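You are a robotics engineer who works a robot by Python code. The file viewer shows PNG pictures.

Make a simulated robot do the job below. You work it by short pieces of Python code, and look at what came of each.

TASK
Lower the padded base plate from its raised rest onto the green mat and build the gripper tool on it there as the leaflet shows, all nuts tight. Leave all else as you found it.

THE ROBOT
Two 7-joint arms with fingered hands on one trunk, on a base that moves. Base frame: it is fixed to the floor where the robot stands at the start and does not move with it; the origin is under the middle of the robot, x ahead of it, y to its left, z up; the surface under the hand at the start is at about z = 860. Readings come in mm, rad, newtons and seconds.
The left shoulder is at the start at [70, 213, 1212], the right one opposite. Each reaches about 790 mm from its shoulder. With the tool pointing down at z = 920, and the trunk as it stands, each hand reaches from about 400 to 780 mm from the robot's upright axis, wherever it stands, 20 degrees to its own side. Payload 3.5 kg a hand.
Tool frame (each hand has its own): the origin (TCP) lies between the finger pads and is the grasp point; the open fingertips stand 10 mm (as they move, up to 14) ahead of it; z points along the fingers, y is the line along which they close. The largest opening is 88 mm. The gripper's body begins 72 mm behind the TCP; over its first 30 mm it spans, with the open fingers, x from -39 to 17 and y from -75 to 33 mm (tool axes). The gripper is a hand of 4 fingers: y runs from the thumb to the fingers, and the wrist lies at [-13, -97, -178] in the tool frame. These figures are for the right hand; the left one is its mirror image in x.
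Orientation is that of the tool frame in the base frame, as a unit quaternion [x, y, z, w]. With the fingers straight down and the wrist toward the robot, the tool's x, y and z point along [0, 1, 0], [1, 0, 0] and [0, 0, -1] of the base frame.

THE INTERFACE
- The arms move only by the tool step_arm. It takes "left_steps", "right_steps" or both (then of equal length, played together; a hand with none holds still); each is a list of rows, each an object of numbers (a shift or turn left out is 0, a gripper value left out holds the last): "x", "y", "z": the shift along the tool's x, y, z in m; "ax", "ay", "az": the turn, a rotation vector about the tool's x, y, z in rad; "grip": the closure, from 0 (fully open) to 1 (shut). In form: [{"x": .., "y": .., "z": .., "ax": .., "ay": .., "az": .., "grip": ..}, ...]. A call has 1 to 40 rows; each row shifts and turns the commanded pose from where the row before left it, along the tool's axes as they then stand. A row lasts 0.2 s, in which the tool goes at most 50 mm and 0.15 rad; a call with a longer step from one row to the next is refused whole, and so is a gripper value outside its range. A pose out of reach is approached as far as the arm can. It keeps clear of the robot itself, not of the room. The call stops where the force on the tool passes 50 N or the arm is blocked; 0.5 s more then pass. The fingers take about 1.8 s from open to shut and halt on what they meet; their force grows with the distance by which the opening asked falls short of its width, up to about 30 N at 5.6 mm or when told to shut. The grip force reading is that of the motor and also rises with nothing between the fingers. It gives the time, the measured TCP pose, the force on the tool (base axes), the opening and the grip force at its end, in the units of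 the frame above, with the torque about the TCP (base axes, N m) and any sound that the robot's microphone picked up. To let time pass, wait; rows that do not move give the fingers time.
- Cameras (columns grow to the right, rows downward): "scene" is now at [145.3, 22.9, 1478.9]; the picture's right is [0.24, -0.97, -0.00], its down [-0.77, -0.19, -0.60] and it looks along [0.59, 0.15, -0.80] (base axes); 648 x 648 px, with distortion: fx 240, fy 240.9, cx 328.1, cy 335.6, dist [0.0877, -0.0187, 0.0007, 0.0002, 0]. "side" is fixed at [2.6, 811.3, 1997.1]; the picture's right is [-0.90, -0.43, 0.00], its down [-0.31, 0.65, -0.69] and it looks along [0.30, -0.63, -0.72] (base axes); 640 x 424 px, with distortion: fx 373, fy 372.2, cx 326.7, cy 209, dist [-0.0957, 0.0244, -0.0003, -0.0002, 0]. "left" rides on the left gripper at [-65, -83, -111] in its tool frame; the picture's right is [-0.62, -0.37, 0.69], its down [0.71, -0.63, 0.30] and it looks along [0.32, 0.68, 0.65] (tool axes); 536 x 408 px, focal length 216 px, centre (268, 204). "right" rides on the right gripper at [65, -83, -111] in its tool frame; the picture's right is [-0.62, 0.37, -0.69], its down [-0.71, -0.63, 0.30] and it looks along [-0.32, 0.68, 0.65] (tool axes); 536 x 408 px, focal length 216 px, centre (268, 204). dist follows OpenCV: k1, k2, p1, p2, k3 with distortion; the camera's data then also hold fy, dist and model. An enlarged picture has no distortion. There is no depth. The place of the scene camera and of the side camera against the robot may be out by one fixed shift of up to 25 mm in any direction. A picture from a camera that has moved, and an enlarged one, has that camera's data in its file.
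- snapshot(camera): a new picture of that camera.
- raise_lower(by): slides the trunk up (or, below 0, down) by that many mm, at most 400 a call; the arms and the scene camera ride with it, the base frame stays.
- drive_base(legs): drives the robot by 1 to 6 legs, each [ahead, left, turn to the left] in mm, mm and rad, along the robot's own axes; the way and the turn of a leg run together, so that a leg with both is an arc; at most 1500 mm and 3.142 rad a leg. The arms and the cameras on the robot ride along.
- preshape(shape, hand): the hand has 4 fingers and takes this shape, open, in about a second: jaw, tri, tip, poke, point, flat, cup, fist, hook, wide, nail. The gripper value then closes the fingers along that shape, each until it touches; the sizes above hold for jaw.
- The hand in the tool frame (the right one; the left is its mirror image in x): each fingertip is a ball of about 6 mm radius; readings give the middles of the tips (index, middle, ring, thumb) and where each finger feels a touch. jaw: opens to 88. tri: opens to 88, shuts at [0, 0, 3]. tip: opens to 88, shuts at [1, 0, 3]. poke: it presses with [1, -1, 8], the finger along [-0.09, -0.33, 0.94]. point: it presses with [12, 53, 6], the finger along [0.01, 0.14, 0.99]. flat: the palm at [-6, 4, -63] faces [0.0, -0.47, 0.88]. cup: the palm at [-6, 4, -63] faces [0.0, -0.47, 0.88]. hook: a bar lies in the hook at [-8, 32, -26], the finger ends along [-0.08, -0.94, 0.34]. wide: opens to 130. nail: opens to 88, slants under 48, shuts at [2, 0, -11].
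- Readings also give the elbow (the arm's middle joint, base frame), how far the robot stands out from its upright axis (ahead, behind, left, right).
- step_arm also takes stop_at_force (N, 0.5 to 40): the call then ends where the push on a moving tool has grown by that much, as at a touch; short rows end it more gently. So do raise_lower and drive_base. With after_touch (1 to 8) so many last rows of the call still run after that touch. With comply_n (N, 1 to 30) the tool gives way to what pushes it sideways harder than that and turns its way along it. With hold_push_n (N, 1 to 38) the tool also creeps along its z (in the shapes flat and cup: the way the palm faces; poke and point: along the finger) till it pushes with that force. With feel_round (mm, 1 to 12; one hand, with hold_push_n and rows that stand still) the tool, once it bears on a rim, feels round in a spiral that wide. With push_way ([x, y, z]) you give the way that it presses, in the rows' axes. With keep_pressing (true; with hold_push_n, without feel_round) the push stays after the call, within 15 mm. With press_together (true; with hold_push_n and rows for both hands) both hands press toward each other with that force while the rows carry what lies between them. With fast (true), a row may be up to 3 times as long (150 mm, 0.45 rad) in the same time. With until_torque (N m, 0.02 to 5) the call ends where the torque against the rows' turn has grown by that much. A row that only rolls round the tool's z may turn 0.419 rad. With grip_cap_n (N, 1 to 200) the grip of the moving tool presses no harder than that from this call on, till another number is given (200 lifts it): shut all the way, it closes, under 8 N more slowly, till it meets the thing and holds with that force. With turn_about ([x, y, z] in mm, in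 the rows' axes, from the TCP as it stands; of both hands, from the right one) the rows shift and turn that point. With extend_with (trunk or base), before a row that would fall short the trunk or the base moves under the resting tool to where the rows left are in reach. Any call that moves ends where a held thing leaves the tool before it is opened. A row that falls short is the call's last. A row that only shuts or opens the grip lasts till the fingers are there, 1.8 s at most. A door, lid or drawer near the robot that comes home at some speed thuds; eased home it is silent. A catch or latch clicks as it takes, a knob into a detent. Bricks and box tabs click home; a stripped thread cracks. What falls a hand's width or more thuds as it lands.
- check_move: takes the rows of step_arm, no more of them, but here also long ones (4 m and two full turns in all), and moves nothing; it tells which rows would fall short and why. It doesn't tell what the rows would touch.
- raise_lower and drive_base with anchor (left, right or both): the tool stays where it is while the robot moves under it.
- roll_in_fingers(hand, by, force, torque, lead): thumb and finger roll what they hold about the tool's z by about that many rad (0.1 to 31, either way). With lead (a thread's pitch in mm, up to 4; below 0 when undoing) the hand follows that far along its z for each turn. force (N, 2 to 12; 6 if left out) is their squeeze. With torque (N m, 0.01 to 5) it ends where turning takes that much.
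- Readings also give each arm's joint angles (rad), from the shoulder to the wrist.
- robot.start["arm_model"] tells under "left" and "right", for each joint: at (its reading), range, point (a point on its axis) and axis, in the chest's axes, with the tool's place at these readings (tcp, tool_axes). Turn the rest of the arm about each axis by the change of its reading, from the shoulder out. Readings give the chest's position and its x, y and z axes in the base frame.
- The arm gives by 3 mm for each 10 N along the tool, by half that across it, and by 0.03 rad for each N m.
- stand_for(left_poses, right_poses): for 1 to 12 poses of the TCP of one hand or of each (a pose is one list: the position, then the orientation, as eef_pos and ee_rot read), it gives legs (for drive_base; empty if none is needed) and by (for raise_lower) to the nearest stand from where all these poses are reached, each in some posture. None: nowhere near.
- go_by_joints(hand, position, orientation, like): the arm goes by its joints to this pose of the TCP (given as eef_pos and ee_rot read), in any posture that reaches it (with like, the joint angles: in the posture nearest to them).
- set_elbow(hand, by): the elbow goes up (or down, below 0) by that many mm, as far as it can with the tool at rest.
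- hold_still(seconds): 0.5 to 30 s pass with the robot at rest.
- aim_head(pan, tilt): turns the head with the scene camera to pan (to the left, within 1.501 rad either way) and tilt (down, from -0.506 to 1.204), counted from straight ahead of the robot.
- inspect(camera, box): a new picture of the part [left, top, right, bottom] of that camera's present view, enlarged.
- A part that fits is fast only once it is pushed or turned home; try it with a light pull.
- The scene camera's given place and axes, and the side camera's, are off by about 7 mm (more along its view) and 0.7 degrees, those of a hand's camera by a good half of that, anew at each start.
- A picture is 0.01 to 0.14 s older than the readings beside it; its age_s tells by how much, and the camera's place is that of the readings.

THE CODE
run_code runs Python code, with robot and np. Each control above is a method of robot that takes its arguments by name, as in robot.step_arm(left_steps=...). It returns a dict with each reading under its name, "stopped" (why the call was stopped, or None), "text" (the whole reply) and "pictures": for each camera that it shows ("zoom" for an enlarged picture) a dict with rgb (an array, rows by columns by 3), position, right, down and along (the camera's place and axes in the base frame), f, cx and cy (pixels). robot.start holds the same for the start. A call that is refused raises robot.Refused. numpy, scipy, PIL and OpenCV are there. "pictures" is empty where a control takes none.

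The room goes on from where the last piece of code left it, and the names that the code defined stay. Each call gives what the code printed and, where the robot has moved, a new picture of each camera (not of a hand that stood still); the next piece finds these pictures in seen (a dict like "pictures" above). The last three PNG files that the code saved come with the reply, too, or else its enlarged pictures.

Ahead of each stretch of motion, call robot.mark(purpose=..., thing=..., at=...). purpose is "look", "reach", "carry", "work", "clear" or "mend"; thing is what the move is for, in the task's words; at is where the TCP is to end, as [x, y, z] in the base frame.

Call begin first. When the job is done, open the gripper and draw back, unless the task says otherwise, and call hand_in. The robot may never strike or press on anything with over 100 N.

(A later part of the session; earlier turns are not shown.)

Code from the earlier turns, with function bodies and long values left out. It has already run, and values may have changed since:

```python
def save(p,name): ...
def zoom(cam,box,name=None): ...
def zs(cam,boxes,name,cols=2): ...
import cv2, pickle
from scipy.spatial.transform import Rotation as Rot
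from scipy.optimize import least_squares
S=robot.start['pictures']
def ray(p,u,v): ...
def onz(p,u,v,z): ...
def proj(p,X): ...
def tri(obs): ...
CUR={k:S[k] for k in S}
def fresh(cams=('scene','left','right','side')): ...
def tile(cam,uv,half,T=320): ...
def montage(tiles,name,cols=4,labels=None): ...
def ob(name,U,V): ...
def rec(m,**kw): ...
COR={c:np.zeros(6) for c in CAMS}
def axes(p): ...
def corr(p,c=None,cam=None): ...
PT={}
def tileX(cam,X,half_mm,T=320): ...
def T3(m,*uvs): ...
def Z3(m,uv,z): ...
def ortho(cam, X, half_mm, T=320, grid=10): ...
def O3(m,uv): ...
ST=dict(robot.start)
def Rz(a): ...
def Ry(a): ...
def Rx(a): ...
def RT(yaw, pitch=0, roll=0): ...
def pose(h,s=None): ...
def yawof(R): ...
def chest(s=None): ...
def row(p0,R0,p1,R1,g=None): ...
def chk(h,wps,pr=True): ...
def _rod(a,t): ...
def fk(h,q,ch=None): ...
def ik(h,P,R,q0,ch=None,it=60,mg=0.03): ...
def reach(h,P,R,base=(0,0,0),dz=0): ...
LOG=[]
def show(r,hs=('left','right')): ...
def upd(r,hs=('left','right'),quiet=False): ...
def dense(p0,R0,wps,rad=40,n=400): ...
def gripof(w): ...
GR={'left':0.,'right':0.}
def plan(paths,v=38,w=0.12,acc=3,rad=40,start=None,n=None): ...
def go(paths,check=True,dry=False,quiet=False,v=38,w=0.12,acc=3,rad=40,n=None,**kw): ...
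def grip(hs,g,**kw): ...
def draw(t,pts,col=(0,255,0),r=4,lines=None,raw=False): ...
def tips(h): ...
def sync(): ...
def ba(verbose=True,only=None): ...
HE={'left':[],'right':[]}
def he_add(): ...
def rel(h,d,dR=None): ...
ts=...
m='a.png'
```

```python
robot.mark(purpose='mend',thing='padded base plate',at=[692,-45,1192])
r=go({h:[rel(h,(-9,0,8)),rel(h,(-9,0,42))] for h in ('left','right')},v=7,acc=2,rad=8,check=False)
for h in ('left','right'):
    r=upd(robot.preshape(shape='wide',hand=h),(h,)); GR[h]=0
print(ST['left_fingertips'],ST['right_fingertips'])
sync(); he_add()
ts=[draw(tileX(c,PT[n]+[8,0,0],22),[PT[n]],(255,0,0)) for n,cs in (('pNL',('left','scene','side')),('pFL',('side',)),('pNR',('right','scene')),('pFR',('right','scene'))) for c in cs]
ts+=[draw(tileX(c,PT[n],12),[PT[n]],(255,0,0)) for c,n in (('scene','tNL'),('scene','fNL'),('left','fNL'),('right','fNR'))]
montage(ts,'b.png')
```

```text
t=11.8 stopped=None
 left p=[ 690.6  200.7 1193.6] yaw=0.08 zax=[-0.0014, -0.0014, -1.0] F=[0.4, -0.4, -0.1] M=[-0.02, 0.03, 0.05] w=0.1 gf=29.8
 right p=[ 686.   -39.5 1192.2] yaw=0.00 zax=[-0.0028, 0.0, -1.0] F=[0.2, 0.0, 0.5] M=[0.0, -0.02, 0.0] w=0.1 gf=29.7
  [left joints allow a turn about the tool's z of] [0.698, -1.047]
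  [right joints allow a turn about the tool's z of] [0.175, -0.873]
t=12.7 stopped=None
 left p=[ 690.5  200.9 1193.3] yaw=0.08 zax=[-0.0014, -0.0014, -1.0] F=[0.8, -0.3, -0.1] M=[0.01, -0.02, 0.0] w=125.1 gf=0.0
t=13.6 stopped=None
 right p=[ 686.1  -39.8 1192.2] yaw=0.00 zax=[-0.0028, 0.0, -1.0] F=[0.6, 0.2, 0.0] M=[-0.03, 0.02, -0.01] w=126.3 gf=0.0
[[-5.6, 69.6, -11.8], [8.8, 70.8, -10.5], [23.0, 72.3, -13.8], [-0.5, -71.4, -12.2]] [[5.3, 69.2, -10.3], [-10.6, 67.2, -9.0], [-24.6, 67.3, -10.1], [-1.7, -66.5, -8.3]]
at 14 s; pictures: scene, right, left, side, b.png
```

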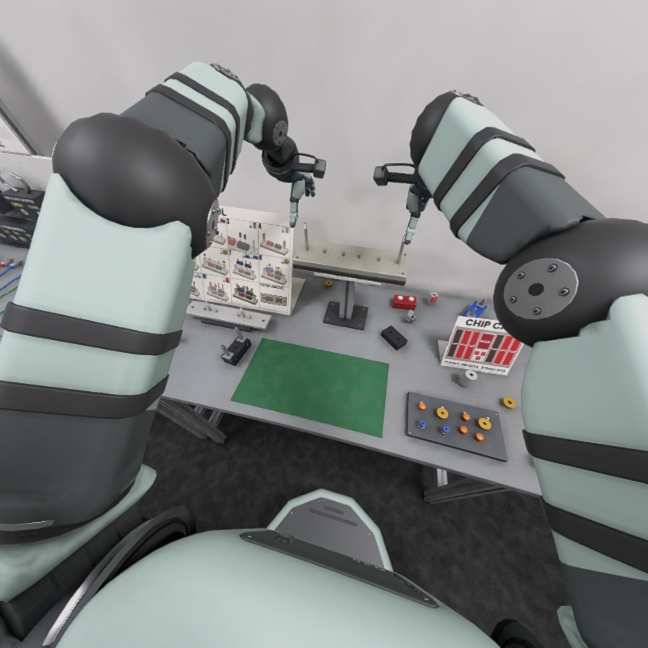

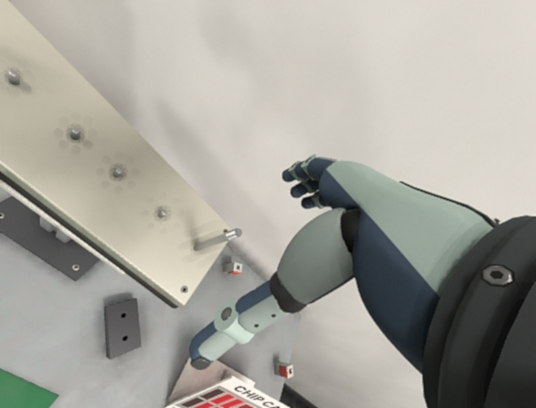

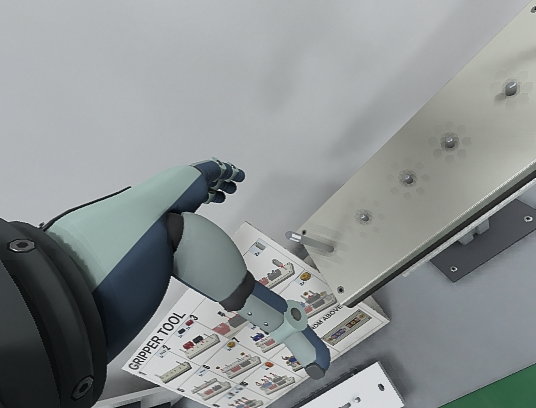

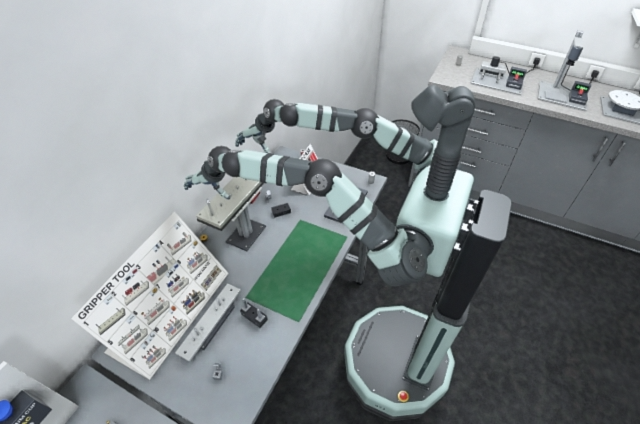

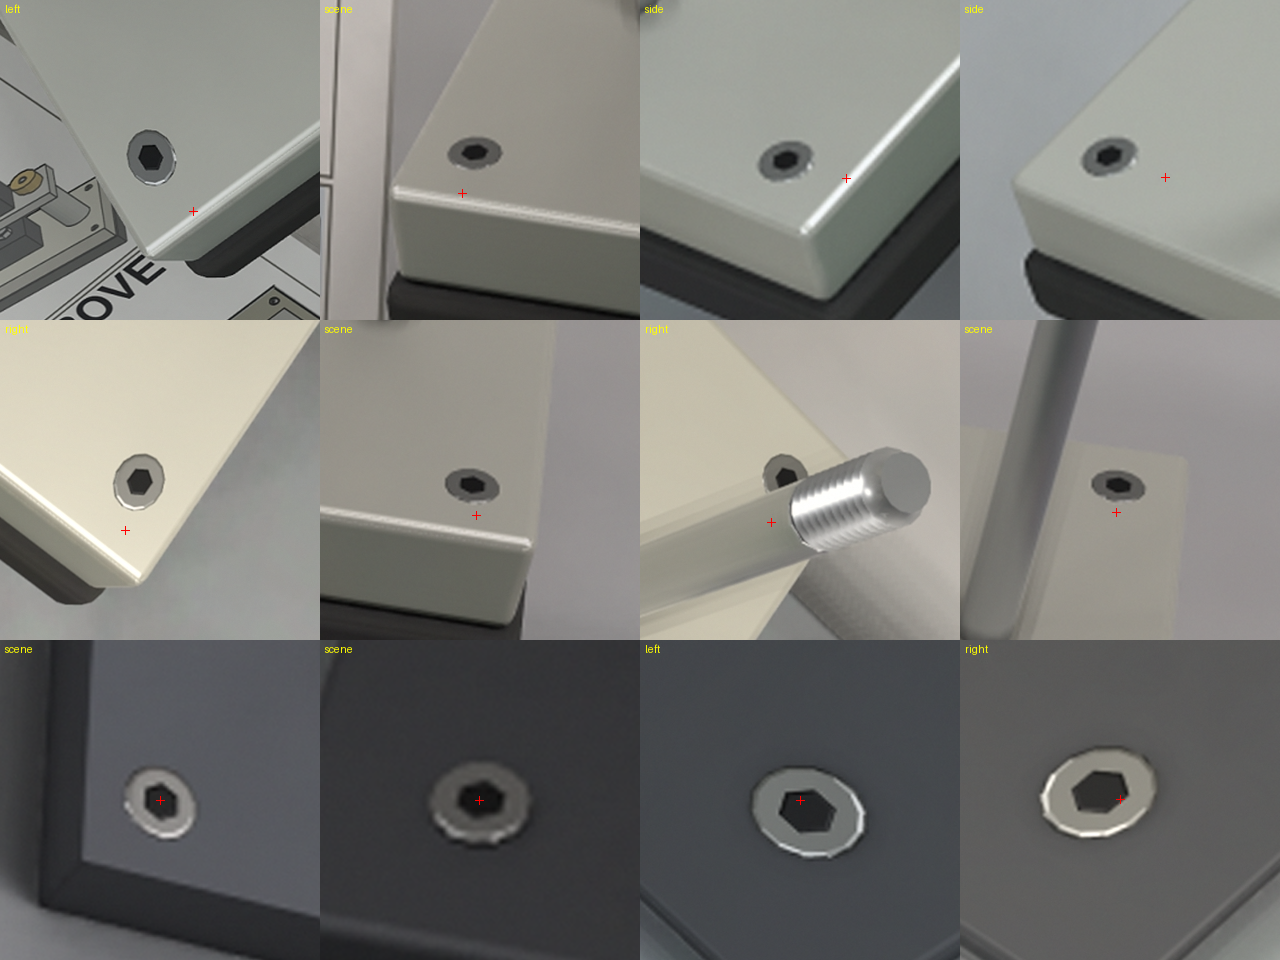

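```python
m='b.png'
A=T3(m,(474.5,153),(785.5,161))[0]; B=Z3(m,(472,485),1089.2); C=Z3(m,(1118,485),1089.2); D=Z3(m,(1110,156),1089.2)
print(A,B,C,D)
pc=(A+B+C+D)/4; u=(A+D-B-C); pyaw=np.degrees(np.arctan2(-u[0],u[1])); print(pc,pyaw)
Rp=Rz(pyaw)
GL=(pc+Rp@np.array([0,127,-9.]),RT(pyaw,0,-22)); GRt=(pc+Rp@np.array([0,-127,-9.]),RT(pyaw,0,22))
print(GL[1][:,2],GRt[1][:,2])
path={'left':[(GL[0]+[0,14,62],GL[1],0.02,30),(GL[0],GL[1],0.04)],'right':[(GRt[0]+[0,-14,62],GRt[1],0.02,30),(GRt[0],GRt[1],0.04)]}
go(path,dry=True);
```

```text
[ 670.1  220.5 1089.2] [ 666.9  -55.1 1089.2] [ 745.2  -56.2 1089.2] [ 748.4  219.2 1089.2]
[ 707.7   82.1 1089.2] -0.660506474106842
[-0.  -0.4 -0.9] [ 0.   0.4 -0.9]
8 every row is in reach
left fingertips at the last pose, as now bent (base frame): [[779.0, 208.0, 1093.0], [780.0, 220.0, 1087.0], [781.0, 234.0, 1084.0], [638.0, 215.0, 1091.0]]
right fingertips at the last pose, as now bent (base frame): [[776.0, -45.0, 1092.0], [775.0, -58.0, 1085.0], [775.0, -71.0, 1081.0], [641.0, -47.0, 1088.0]]
at 14 s; pictures: scene, side
```

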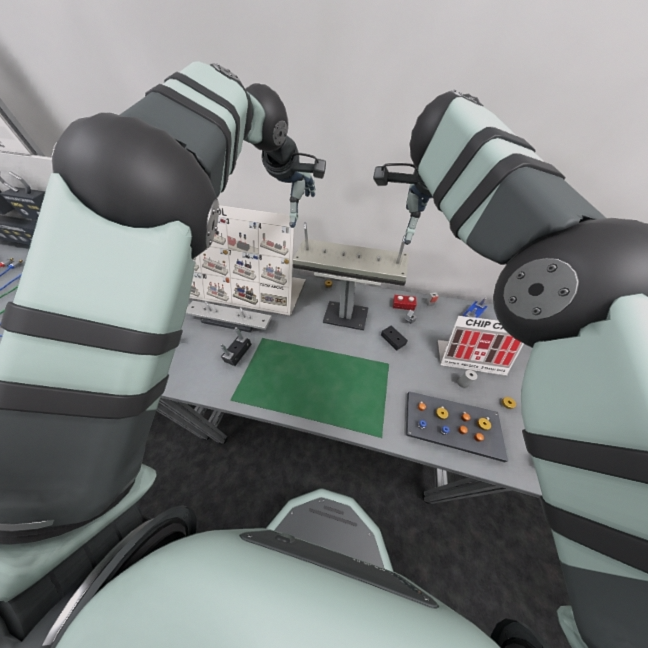

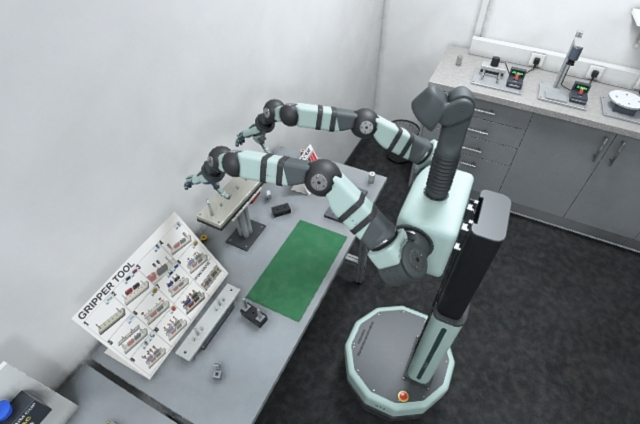

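```python
robot.mark(purpose='reach',thing='padded base plate',at=GRt[0].tolist())
path={'left':[(GL[0]+[0,14,62],GL[1],0.03,30),(GL[0],GL[1],0.08)],'right':[(GRt[0]+[0,-14,62],GRt[1],0.03,30),(GRt[0],GRt[1],0.08)]}
go(path,v=22,check=False)
sync(); he_add()
print(tips('left'),tips('right'))
ts=[]
for h,G in (('left',GL),('right',GRt)):
    for c in (h,'scene','side'):
        t=tileX(c,G[0]+[0,0,20],85,420); ts.append(draw(t,tips(h)))
montage(ts,'a.png',cols=3)
```

```text
t=16.1 stopped=None
 left p=[ 708.5  210.6 1080.4] yaw=-0.73 zax=[-0.0038, -0.3733, -0.9277] F=[-0.9, 0.0, 0.2] M=[0.0, 0.03, 0.02] w=120.1 gf=0.0
 right p=[ 707.2  -44.9 1080.1] yaw=-0.70 zax=[0.0077, 0.3748, -0.9271] F=[-0.1, -0.3, -0.2] M=[0.02, 0.01, -0.03] w=119.2 gf=0.0
  [left joints allow a turn about the tool's z of] [0.349, -1.047]
  [right joints allow a turn about the tool's z of] [0.524, -0.873]
[[ 774.1  208.3 1089.7]
 [ 775.3  221.1 1083.1]
 [ 775.2  235.2 1081.3]
 [ 642.6  215.1 1088.9]] [[ 771.5  -43.7 1088.3]
 [ 772.1  -56.1 1082.7]
 [ 772.9  -70.  1080.9]
 [ 645.1  -46.2 1085.5]]
at 16 s; pictures: scene, right, left, side, a.png
```

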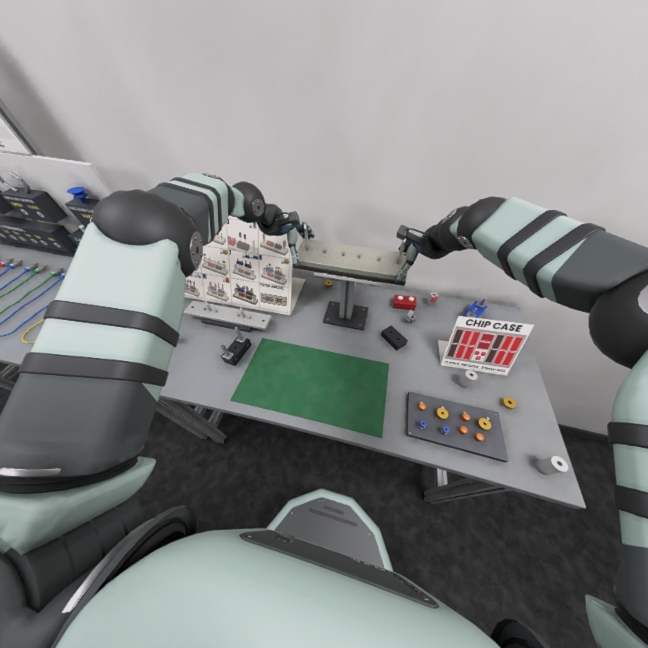

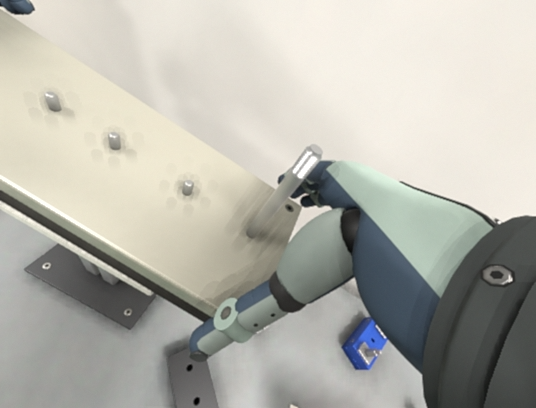

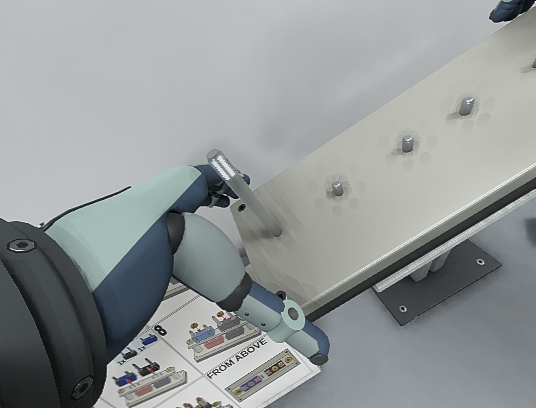

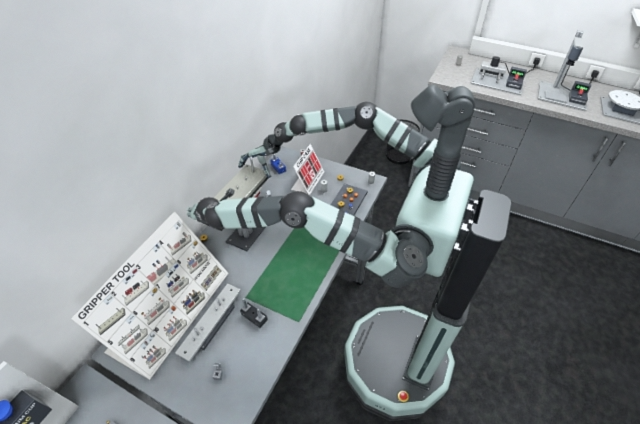

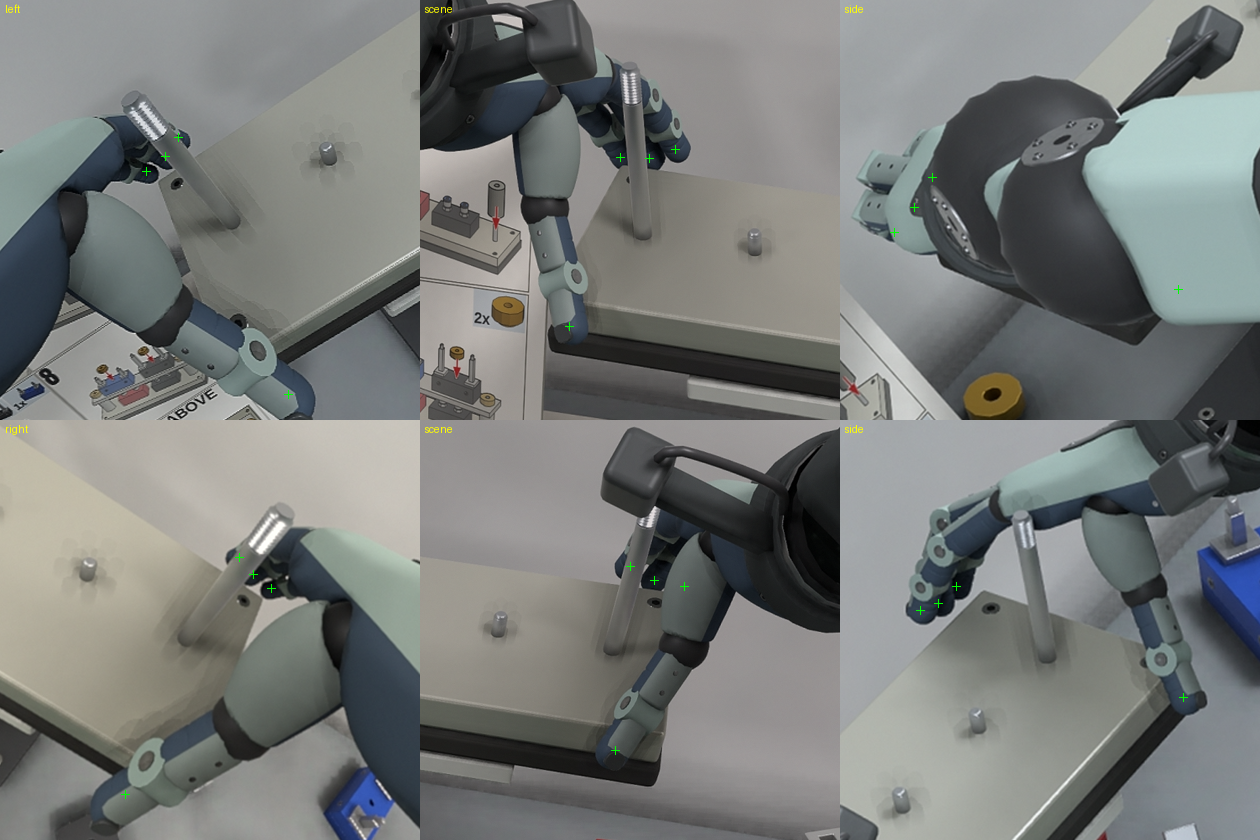

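```python
go({'left':[rel('left',(0,-1.8,-1.2))+(0.14,)],'right':[rel('right',(0,0.5,-1.0))+(0.14,)]},n=1,check=False,quiet=True)
r=grip(['left','right'],1.0)
print(tips('left'),tips('right'))
ok=all(90<ST[h+'_grip_width']<106 for h in ('left','right'))
if ok:
    robot.mark(purpose='carry',thing='padded base plate',at=[478,-35,879])
    r=go({'left':[rel('left',(0,0,15))],'right':[rel('right',(0,0,15))]},n=4,check=False)
    print(tips('left'),tips('right'))
sync(); he_add()
ts=[]
for h,G in (('left',GL),('right',GRt)):
    for c in (h,'scene','side'):
        t=tileX(c,G[0]+[0,0,20],85,420); ts.append(draw(t,tips(h)))
montage(ts,'a.png',cols=3)
```

```text
t=18.4 stopped=None
 left p=[ 709.4  207.8 1080.1] yaw=-0.81 zax=[0.0026, -0.3746, -0.9272] F=[1.7, 1.5, 0.8] M=[0.0, -0.17, -0.07] w=101.1 gf=12.0
 right p=[ 707.5  -45.  1079.3] yaw=-0.47 zax=[0.0083, 0.3759, -0.9266] F=[-0.6, -1.7, 1.0] M=[0.01, -0.05, 0.12] w=101.2 gf=30.2
  [left_mean force] [0.61, 0.3, 0.78]
  [left_touch] [[-4.8, 49.6, -7.1], [9.2, 51.5, 1.8], [24.7, 52.1, -0.3], [-0.2, -49.9, -9.5]]
  [right_mean force] [-1.29, -0.77, 0.36]
  [right_touch] [[4.6, 49.6, -5.9], [-9.6, 49.0, -0.7], [-24.0, 51.7, -0.4], [1.0, -50.5, -8.6]]
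  [left joints allow a turn about the tool's z of] [0.349, -1.047]
  [right joints allow a turn about the tool's z of] [0.524, -0.873]
[[ 763.8  203.  1084.3]
 [ 762.9  215.2 1076.1]
 [ 765.9  229.6 1074.7]
 [ 653.8  210.1 1081.4]] [[ 761.   -41.  1083. ]
 [ 761.3  -54.3 1077.4]
 [ 762.8  -68.  1073.8]
 [ 653.5  -45.1 1079.9]]
t=20.5 stopped=None
 left p=[ 707.2  206.4 1095. ] yaw=-0.84 zax=[-0.0069, -0.3761, -0.9266] F=[0.1, 1.8, -7.4] M=[-0.02, -0.04, -0.11] w=95.1 gf=28.3
 right p=[ 707.1  -44.6 1093.7] yaw=-0.49 zax=[0.003, 0.3761, -0.9266] F=[-0.9, -2.6, -5.8] M=[0.05, 0.05, 0.18] w=98.2 gf=29.9
  [left_touch] [[-3.9, 50.9, -3.6], [9.9, 51.5, 2.0], [24.0, 51.1, -2.2], [-0.2, -49.1, -6.0]]
  [right_touch] [[4.9, 50.4, -5.2], [-8.7, 51.0, -0.2], [-23.9, 53.3, -1.4], [-1.6, -48.3, -6.9]]
  [left joints allow a turn about the tool's z of] [0.349, -1.047]
  [right joints allow a turn about the tool's z of] [0.524, -0.873]
[[ 762.   202.4 1096.6]
 [ 761.5  215.2 1089.5]
 [ 760.9  228.6 1087.7]
 [ 653.8  207.1 1095.2]] [[ 760.6  -40.6 1097.1]
 [ 761.6  -54.  1090.7]
 [ 762.9  -67.2 1087.9]
 [ 654.6  -45.3 1092.7]]
at 21 s; pictures: scene, right, left, side, a.png
```

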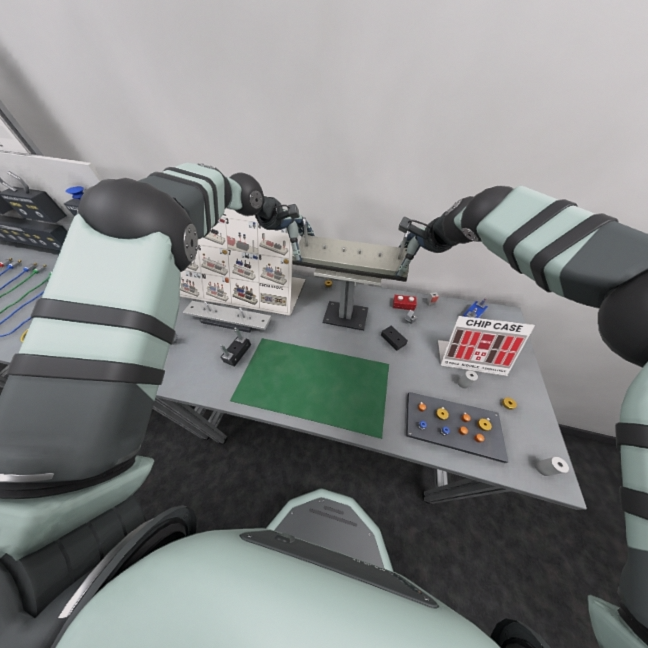

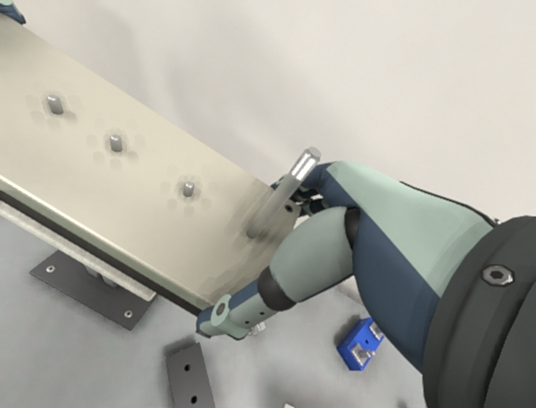

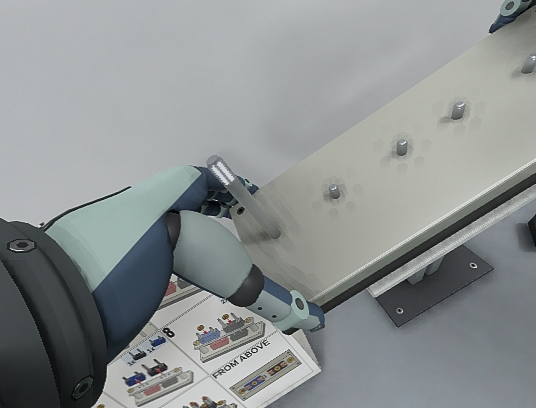

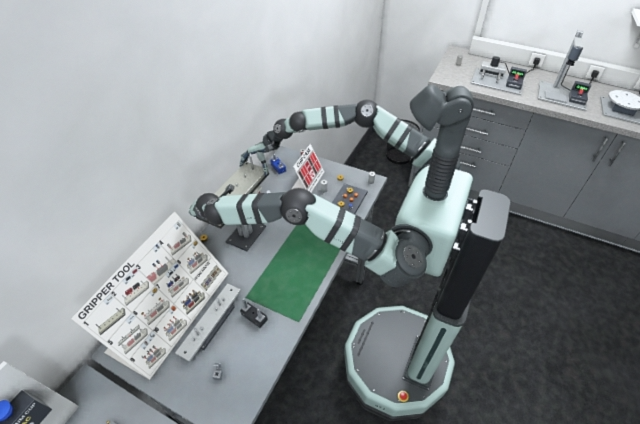

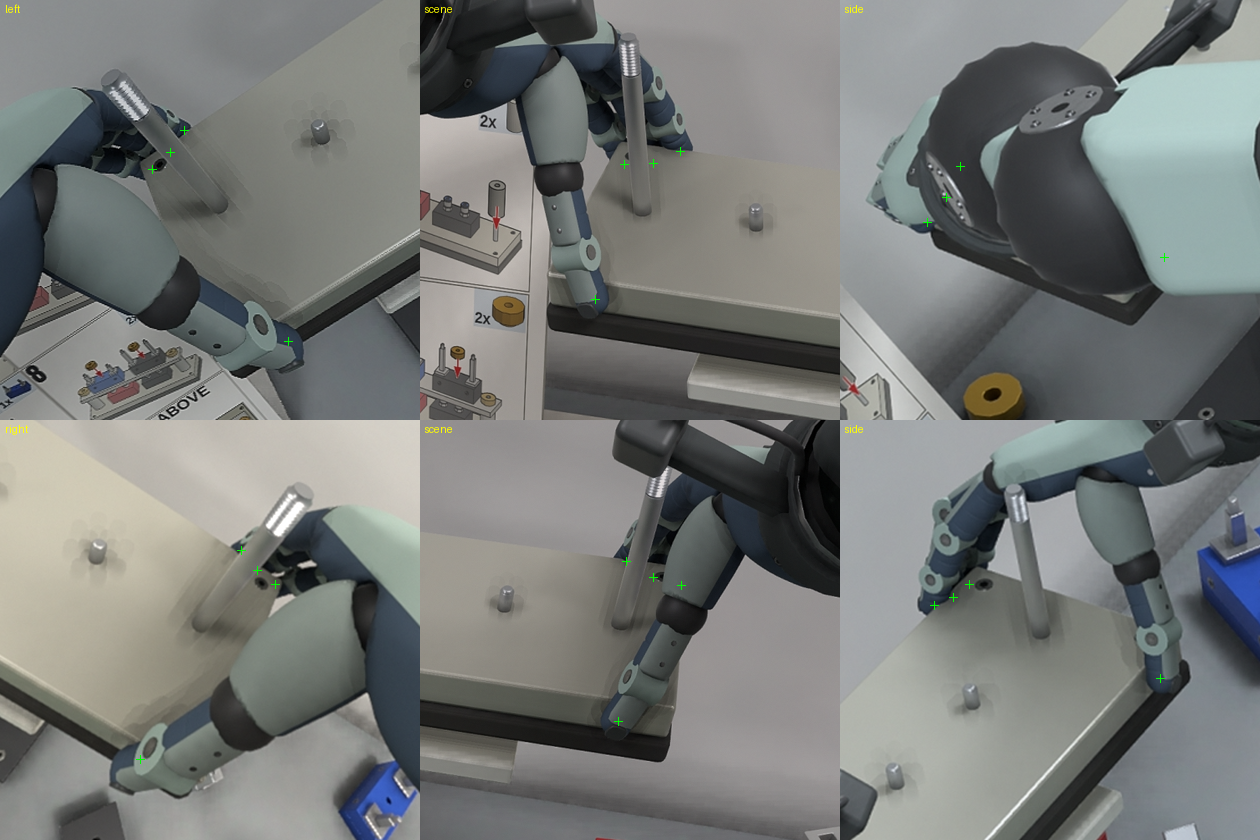

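```python
def both(d): return {h:[rel(h,x)+((None,rr) if rr else ()) for x,rr in d] for h in ('left','right')}
go(both([((-190,8,5),70),((-229,10,-120),60),((-229,10,-205),0)]),v=30,acc=4)
r=go(both([((0,0,-13),0)]),v=2.5,acc=1,check=False,stop_at_force=6)
```

```text
t=24.3 stopped=None
 left p=[477.9 217.8 888. ] yaw=-0.99 zax=[-0.006, -0.3748, -0.9271] F=[1.3, 3.8, -7.4] M=[-0.02, 0.07, -0.1] w=93.7 gf=29.3
 right p=[477.4 -33.9 886.5] yaw=-0.52 zax=[0.0058, 0.3736, -0.9276] F=[-0.3, -3.4, -6.5] M=[0.06, -0.03, 0.18] w=97.4 gf=30.5
  [left_touch] [[-3.7, 50.4, -2.6], [10.3, 50.1, 3.6], [23.5, 50.6, -0.9], [0.0, -49.4, -3.7]]
  [right_touch] [[3.8, 49.5, -4.1], [-10.4, 50.2, 0.6], [-24.4, 51.1, -0.4], [-0.2, -49.8, -6.0]]
  [left joints allow a turn about the tool's z of] [3.142, -4.363]
  [right joints allow a turn about the tool's z of] [3.491, -3.84]
t=25.7 stopped=stopped in row 5 (left hand): the force on the tool changed by as much as was asked; the commanded pose now lies on the row's line, as far along as the tool got
 left p=[479.8 217.2 885.9] yaw=-1.00 zax=[-0.0074, -0.3761, -0.9266] F=[1.6, 2.4, -6.0] M=[-0.02, 0.12, -0.14] w=93.7 gf=30.2
 right p=[476.1 -34.8 884.1] yaw=-0.52 zax=[0.0058, 0.3736, -0.9276] F=[-0.8, -2.3, -5.1] M=[0.02, 0.0, 0.18] w=97.2 gf=30.2
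  [left_touch] [[-4.1, 49.7, -2.4], [8.6, 50.3, 2.8], [24.6, 50.0, -0.6], [-0.9, -50.5, -4.6]]
  [right_touch] [[4.8, 49.3, -4.0], [-9.5, 50.1, -0.1], [-24.6, 50.8, -1.4], [0.3, -50.4, -5.2]]
  [left joints allow a turn about the tool's z of] [3.316, -4.363]
  [right joints allow a turn about the tool's z of] [3.665, -3.84]
  [stopped in row 5 (left hand)] the force on the tool changed by as much as was asked; the commanded pose now lies on the row's line, as far along as the tool got
at 26 s; pictures: scene, right, left, side
```

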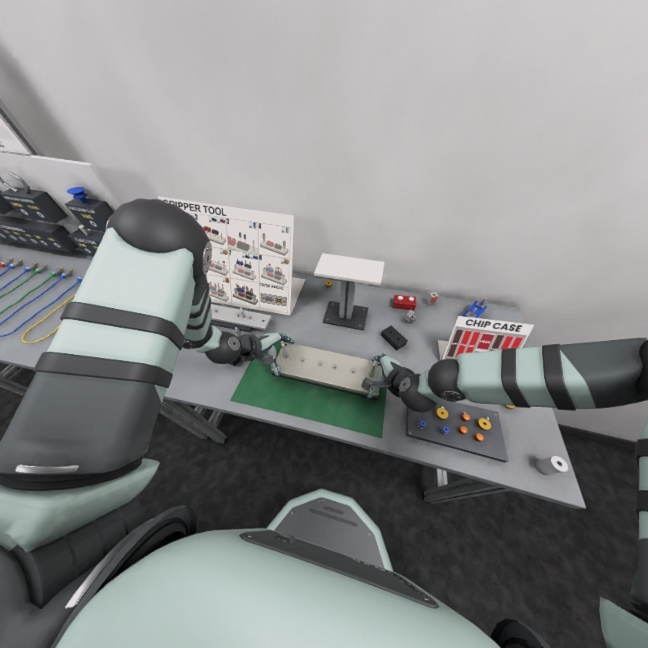

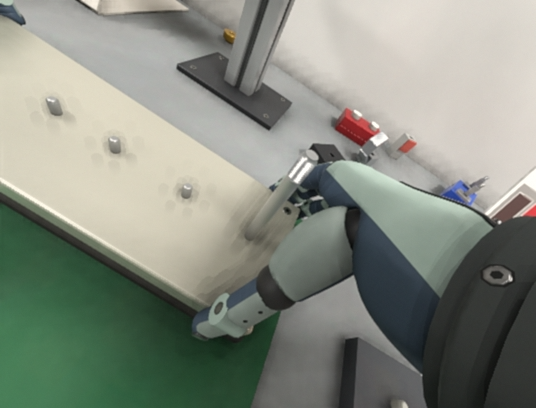

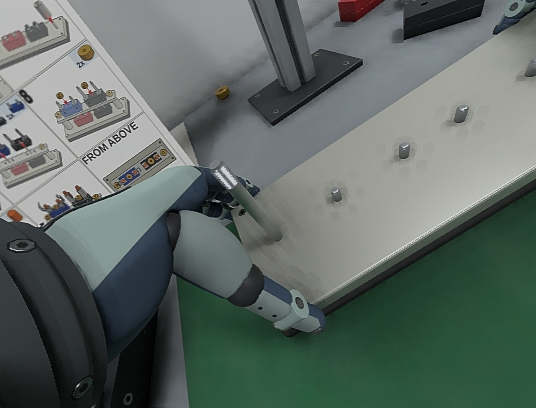

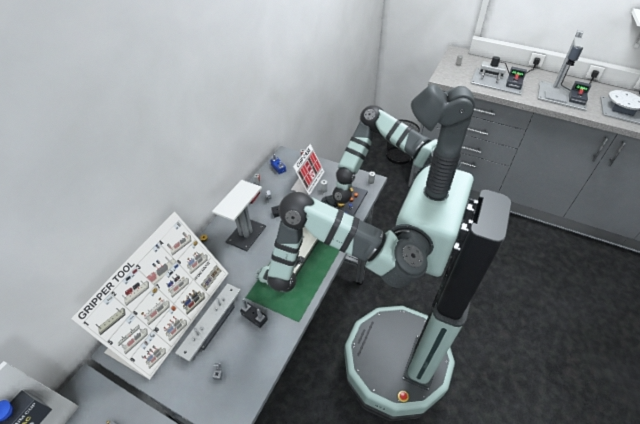

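```python
r=go(both([((0,0,-3.5),0)]),n=3,check=False)
assert all(ST[h+'_ft_force'][2]>-3.5 for h in ('left','right'))
robot.mark(purpose='clear',thing='padded base plate',at=[477,-50,975])
r=robot.step_arm(left_steps=[{'grip':0.07}],right_steps=[{'grip':0.07}]); GR.update(left=0.07,right=0.07); upd(r)
```

```text
t=26.5 stopped=None
 left p=[479.7 217.3 885.4] yaw=-0.99 zax=[-0.006, -0.3748, -0.9271] F=[1.9, 3.7, 0.5] M=[0.05, 0.24, -0.13] w=93.7 gf=29.9
 right p=[476.2 -34.7 883.7] yaw=-0.57 zax=[0.01, 0.3774, -0.926] F=[-0.3, -3.8, 1.9] M=[-0.01, 0.13, 0.15] w=97.2 gf=29.8
  [left_touch] [[-4.7, 50.4, -3.6], [9.7, 49.9, 3.3], [24.3, 49.5, -1.2], [0.1, -50.2, -4.0]]
  [right_touch] [[5.2, 49.9, -3.6], [-9.7, 50.0, 0.2], [-24.5, 50.3, -1.6], [0.1, -50.8, -6.4]]
  [left joints allow a turn about the tool's z of] [3.316, -4.363]
  [right joints allow a turn about the tool's z of] [3.665, -3.84]
t=28.9 stopped=None
 left p=[479.2 218.5 881.4] yaw=-0.80 zax=[-0.0027, -0.3748, -0.9271] F=[-0.5, -0.3, -0.4] M=[-0.02, 0.0, -0.06] w=122.6 gf=0.1
 right p=[478.7 -33.3 879.8] yaw=-0.86 zax=[0.0083, 0.3774, -0.926] F=[0.7, 0.8, -0.7] M=[0.0, -0.01, -0.01] w=121.6 gf=0.1
  [left_mean force] [0.59, 0.99, 1.07]
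  [right_mean force] [-0.03, -0.71, 0.89]
  [left joints allow a turn about the tool's z of] [3.316, -4.363]
  [right joints allow a turn about the tool's z of] [3.665, -3.84]
at 29 s; pictures: scene, right, left, side
```

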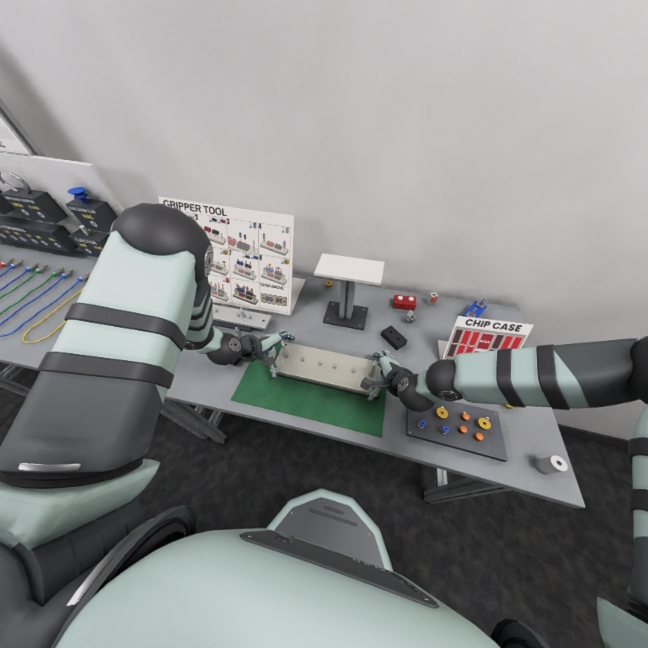

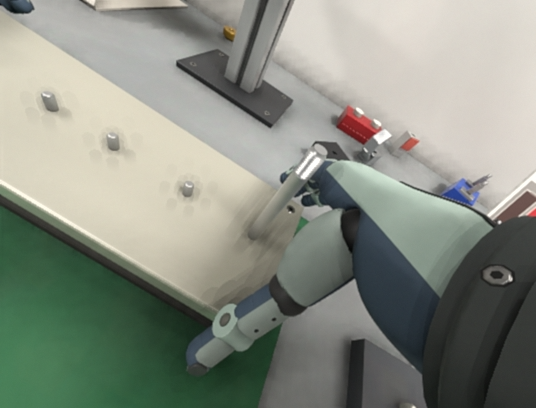

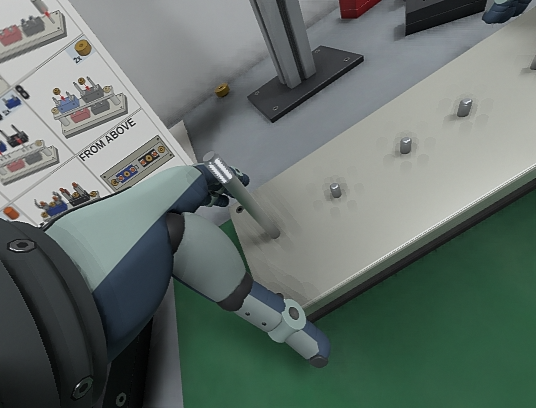

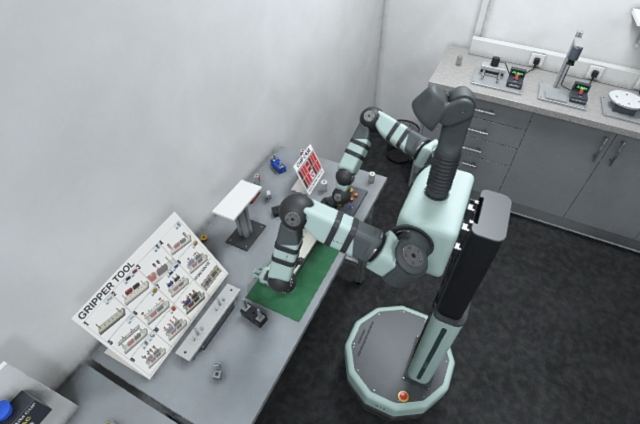

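```python
sync(); he_add()
def box(c,yaw,L,W,z0,z1):
    R=Rz(yaw); P=[np.array([c[0],c[1],0])+R@np.array([sx*W/2,sy*L/2,z]) for z in (z0,z1) for sx,sy in ((1,1),(1,-1),(-1,-1),(-1,1))]
    return np.array(P)
BOXL=[(0,1),(1,2),(2,3),(3,0),(4,5),(5,6),(6,7),(7,4),(0,4),(1,5),(2,6),(3,7)]
montage([ortho('scene',(635,-82,884.5),50,420),ortho('scene',(796,-105,888),50,420),ortho('scene',(700,82,1062.5),110,420)],'a.png',cols=3)
```

```text
at 29 s; pictures: a.png
```

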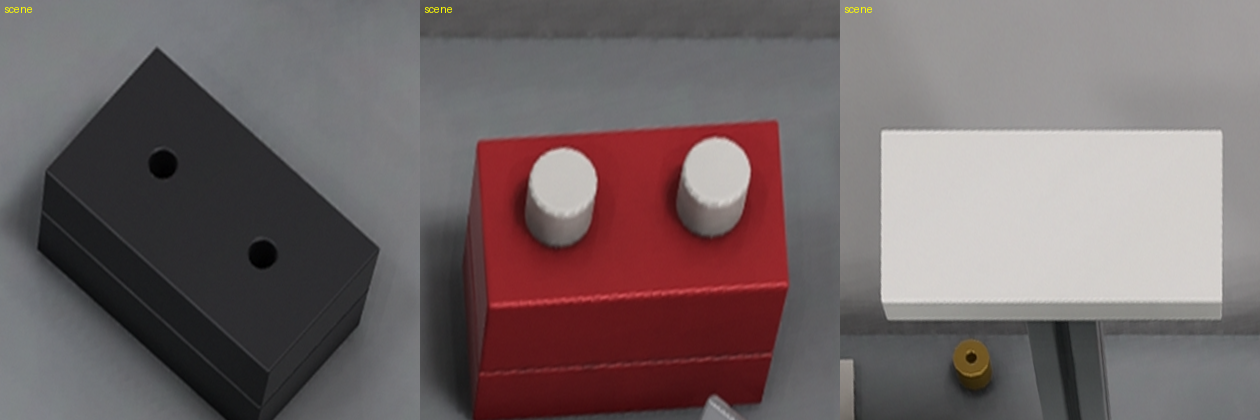

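```python
m='a.png'
def rect(m,uvs):
    P=np.array([O3(m,uv) for uv in uvs]); c=P.mean(0)
    a=(P[0]-P[1]+P[3]-P[2])/2; b=(P[0]-P[3]+P[1]-P[2])/2
    return c,np.linalg.norm(a),np.linalg.norm(b),np.degrees(np.arctan2(-a[0],a[1])),np.degrees(np.arctan2(b[1],b[0]))
bk=rect(m,[(157,46),(379,249),(267,373),(46,171)]); print(bk,O3(m,(163,163)),O3(m,(262.5,253)))
rd=rect(m,[(477,141),(777,120),(789,285),(488,306)]); print(rd)
print(O3(m,(881,129)),O3(m,(1222,302)))
WMAX={'left':130,'right':130}
def gw(h,w): return float(np.clip(1-w/WMAX[h],0,1))
Rg=RT(bk[3]); Pg=np.array([bk[0][0],bk[0][1],877])+Rg@np.array([4,0,0])
pl,Rl=pose('left'); pr,Rr=pose('right')
path={'right':[(pr+[0,-15,100],RT(-8,0,12),0.15,45),((590,-70,965),RT(bk[3]+4),0.45,50),(Pg+[0,0,45],Rg,0.5,20),(Pg,Rg,0.52)],
      'left':[(pl+[0,20,105],RT(0,0,-15),0.1,45),((500,400,1020),RT(-60),0.35)]}
robot.mark(purpose='reach',thing='black block',at=Pg.tolist())
go(path,v=34)
sync(); he_add()
ts=[draw(tileX(c,Pg+[0,0,5],60,420),tips('right')) for c in ('right','scene','left')]
montage(ts,'a.png',cols=3)
```

```text
(array([635.1, -82.5, 884.5]), np.float64(71.45574879798816), np.float64(39.792902089309095), np.float64(-42.43421693838609), np.float64(-41.847062992224714)) [646.2 -70.8 884.5] [624.8 -94.5 884.5]
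(array([ 795.3, -105.7,  888. ]), np.float64(71.72211507884593), np.float64(39.38101715892645), np.float64(3.997532041699626), np.float64(3.986894879801583))
[ 742.4  170.5 1062.5] [ 651.8   -8.1 1062.5]
t=33.2 stopped=None
 right p=[638.4 -78.9 877.5] yaw=-42.10 zax=[0.0006, -0.0063, -1.0] F=[0.0, 0.4, 0.3] M=[0.0, 0.02, 0.01] w=63.8 gf=0.1
 left p=[ 500.8  398.4 1020.3] yaw=-60.09 zax=[0.0039, 0.001, -1.0] F=[-0.9, 1.0, -0.1] M=[-0.02, -0.05, 0.0] w=86.3 gf=0.2
  [left joints allow a turn about the tool's z of] [0.524, -5.585]
  [right joints allow a turn about the tool's z of] [0.0, -2.094]
at 33 s; pictures: scene, right, left, side, a.png
```

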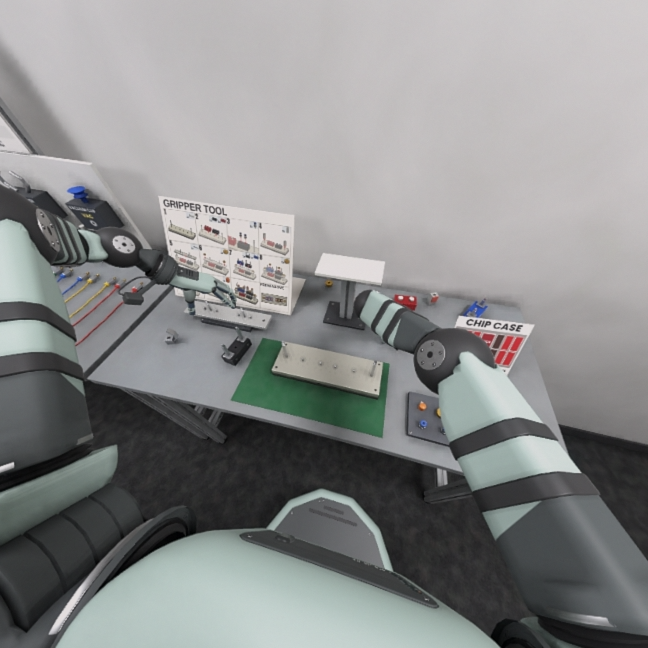

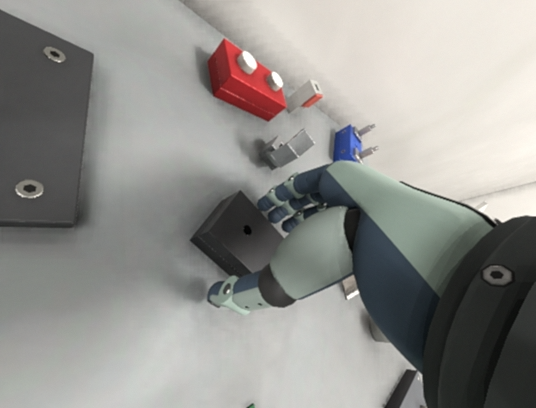

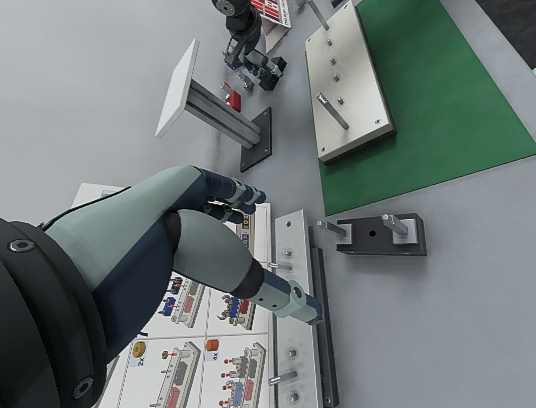

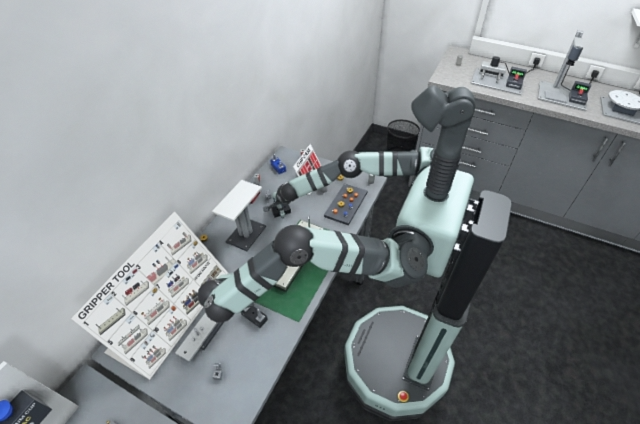

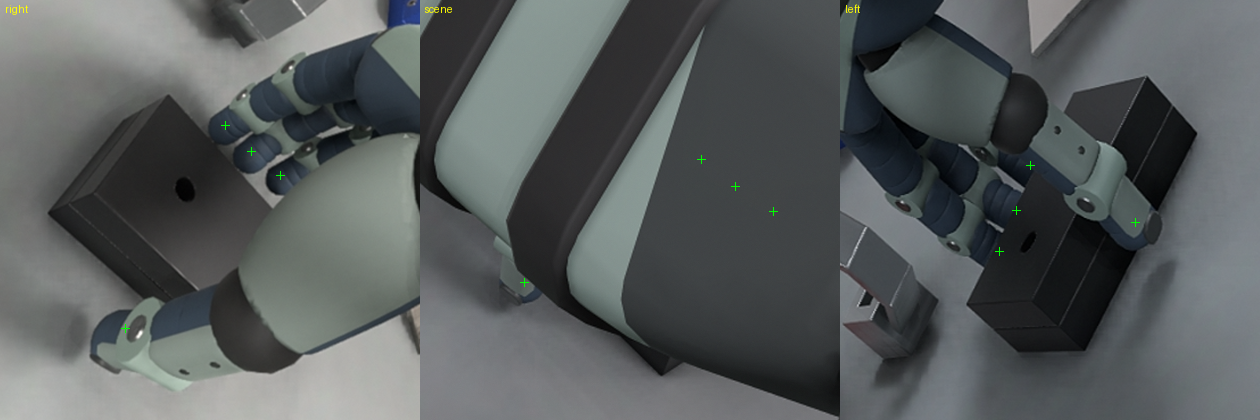

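```python
VD={}
def vkey(p): return (p['cam'],)+tuple(np.round(p['position'],1))
def corr(p,c=None,cam=None,d=None):
    cam=cam or p['cam']; c=COR[cam] if c is None else c
    R=axes(p); R2=R@Rot.from_rotvec(c[3:6]).as_matrix(); pos=p['position']+R@c[:3]
    d=VD.get(vkey(p)) if d is None else d
    if d is not None:
        pos=pos+d[:3]; R2=Rot.from_rotvec(d[3:]).as_matrix()@R2
    q=dict(p); q.update(position=pos,right=R2[:,0],down=R2[:,1],along=R2[:,2]); return q
def ortho_t(t,X,half_mm,T):
    q=corr(t); g=(np.arange(T)+0.5-T/2)*2*half_mm/T
    P=np.stack([X[0]-g[:,None]+0*g[None,:],X[1]-g[None,:]+0*g[:,None],np.full((T,T),X[2])],-1).reshape(-1,3)
    uv=(proj(q,P)-0.5).reshape(T,T,2).astype('float32')
    return dict(rgb=cv2.remap(t['rgb'],uv[...,0],uv[...,1],cv2.INTER_CUBIC),cam=t['cam'],X=np.array(X,float),half=half_mm)
def find_screw(cam,X,search=5,rin=1.55,r1=2.3,r2=3.3):
    X=np.array(X,float); half=search+r2+1
    t=tileX(cam,X,half*1.6,T=320)
    if 'f' not in t: return None
    T=int(half*20); o=ortho_t(t,X,T/20,T); g=cv2.cvtColor(o['rgb'],cv2.COLOR_RGB2GRAY).astype('float32')
    n=int(r2*10)+1; yy,xx=np.mgrid[-n:n+1,-n:n+1]; rr=np.hypot(xx,yy)/10
    tp=np.clip((rr-(rin+r1)/2)/0.5+0.5,0,1).astype('float32'); mk=(rr<=r2).astype('float32')
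    g=np.minimum(g,np.percentile(g,92))
    sc_=cv2.matchTemplate(g,tp,cv2.TM_CCOEFF_NORMED,mask=mk); sc_=np.nan_to_num(sc_,nan=0,posinf=0,neginf=0)
    j,i=np.unravel_index(sc_.argmax(),sc_.shape)
    u,v=i+n+0.5,j+n+0.5
    Y=X+np.array([-(v-T/2)/10,-(u-T/2)/10,0]); uv=proj(corr(t),Y)[0]
    return dict(t=t,u=uv[0],v=uv[1],Y=Y,score=float(sc_.max()))
def refine(cam,names,extra=(),st=0.8,sr=0.003,search=5,pr=True):
    obs=[]
    for n in names:
        f=find_screw(cam,PT[n],search)
        if f and f['score']>0.8: obs.append((n,PT[n],f['t'],f['u'],f['v']))
    obs+=list(extra)
    if not obs: print('no marks',cam); return
    def res(d):
        r=[]
        for n,X,t,u,v in obs:
            q=corr(t,d=d); dep=(X-q['position'])@q['along']; r+=list((proj(q,X)[0]-[u,v])/t['f']*dep/0.15)
        return np.concatenate([r,d[:3]/st,d[3:]/sr])
    s=least_squares(res,np.zeros(6),x_scale=[1,1,1,.003,.003,.003],loss='soft_l1',f_scale=2)
    VD[vkey(CUR[cam])]=s.x
    e=res(s.x)[:-6].reshape(-1,2)*0.15
    if pr: print('refine',cam,s.x[:3].round(2).tolist(),np.degrees(s.x[3:]).round(2).tolist(),[(o[0],round(float(np.linalg.norm(x)),2)) for o,x in zip(obs,e)])
refine('scene',['fNL','fFL','tNL','fNR'])
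c0=np.array([478.,92,888.3]); Q={}
for n,(sx,sy) in dict(NL=(-1,1),NR=(-1,-1),FL=(1,1),FR=(1,-1)).items():
    f=find_screw('scene',c0+[39*sx+1.5*sy,138*sy,0],search=7); Q[n]=f; print(n,f['Y'],round(f['score'],2))
ts=[draw(Q[n]['t'],[Q[n]['Y']],(255,0,0)) for n in Q]
ts+=[tileX('scene',c0+[0,y,z],12) for y,z in ((122,74),(73,9),(-73,9),(-122,74))]
ts+=[tileX('left',c0+[0,y,z],12) for y,z in ((122,74),(73,9),(-73,9),(-122,74))]
ts+=[draw(tileX('left',PT[n],12),[PT[n]]) for n in ('mFL','mNL','fNL','fNR')]
montage(ts,'a.png')
```

```text
refine scene [-0.22, -0.08, 0.24] [0.03, 0.02, -0.03] [('fNL', 0.09), ('fFL', 0.03), ('fNR', 0.1)]
NL [442.2 231.6 888.3] 0.96
NR [438.9 -45.5 888.3] 0.96
FL [520.6 230.6 888.3] 0.96
FR [517.4 -46.5 888.3] 0.95
at 33 s; pictures: a.png
```

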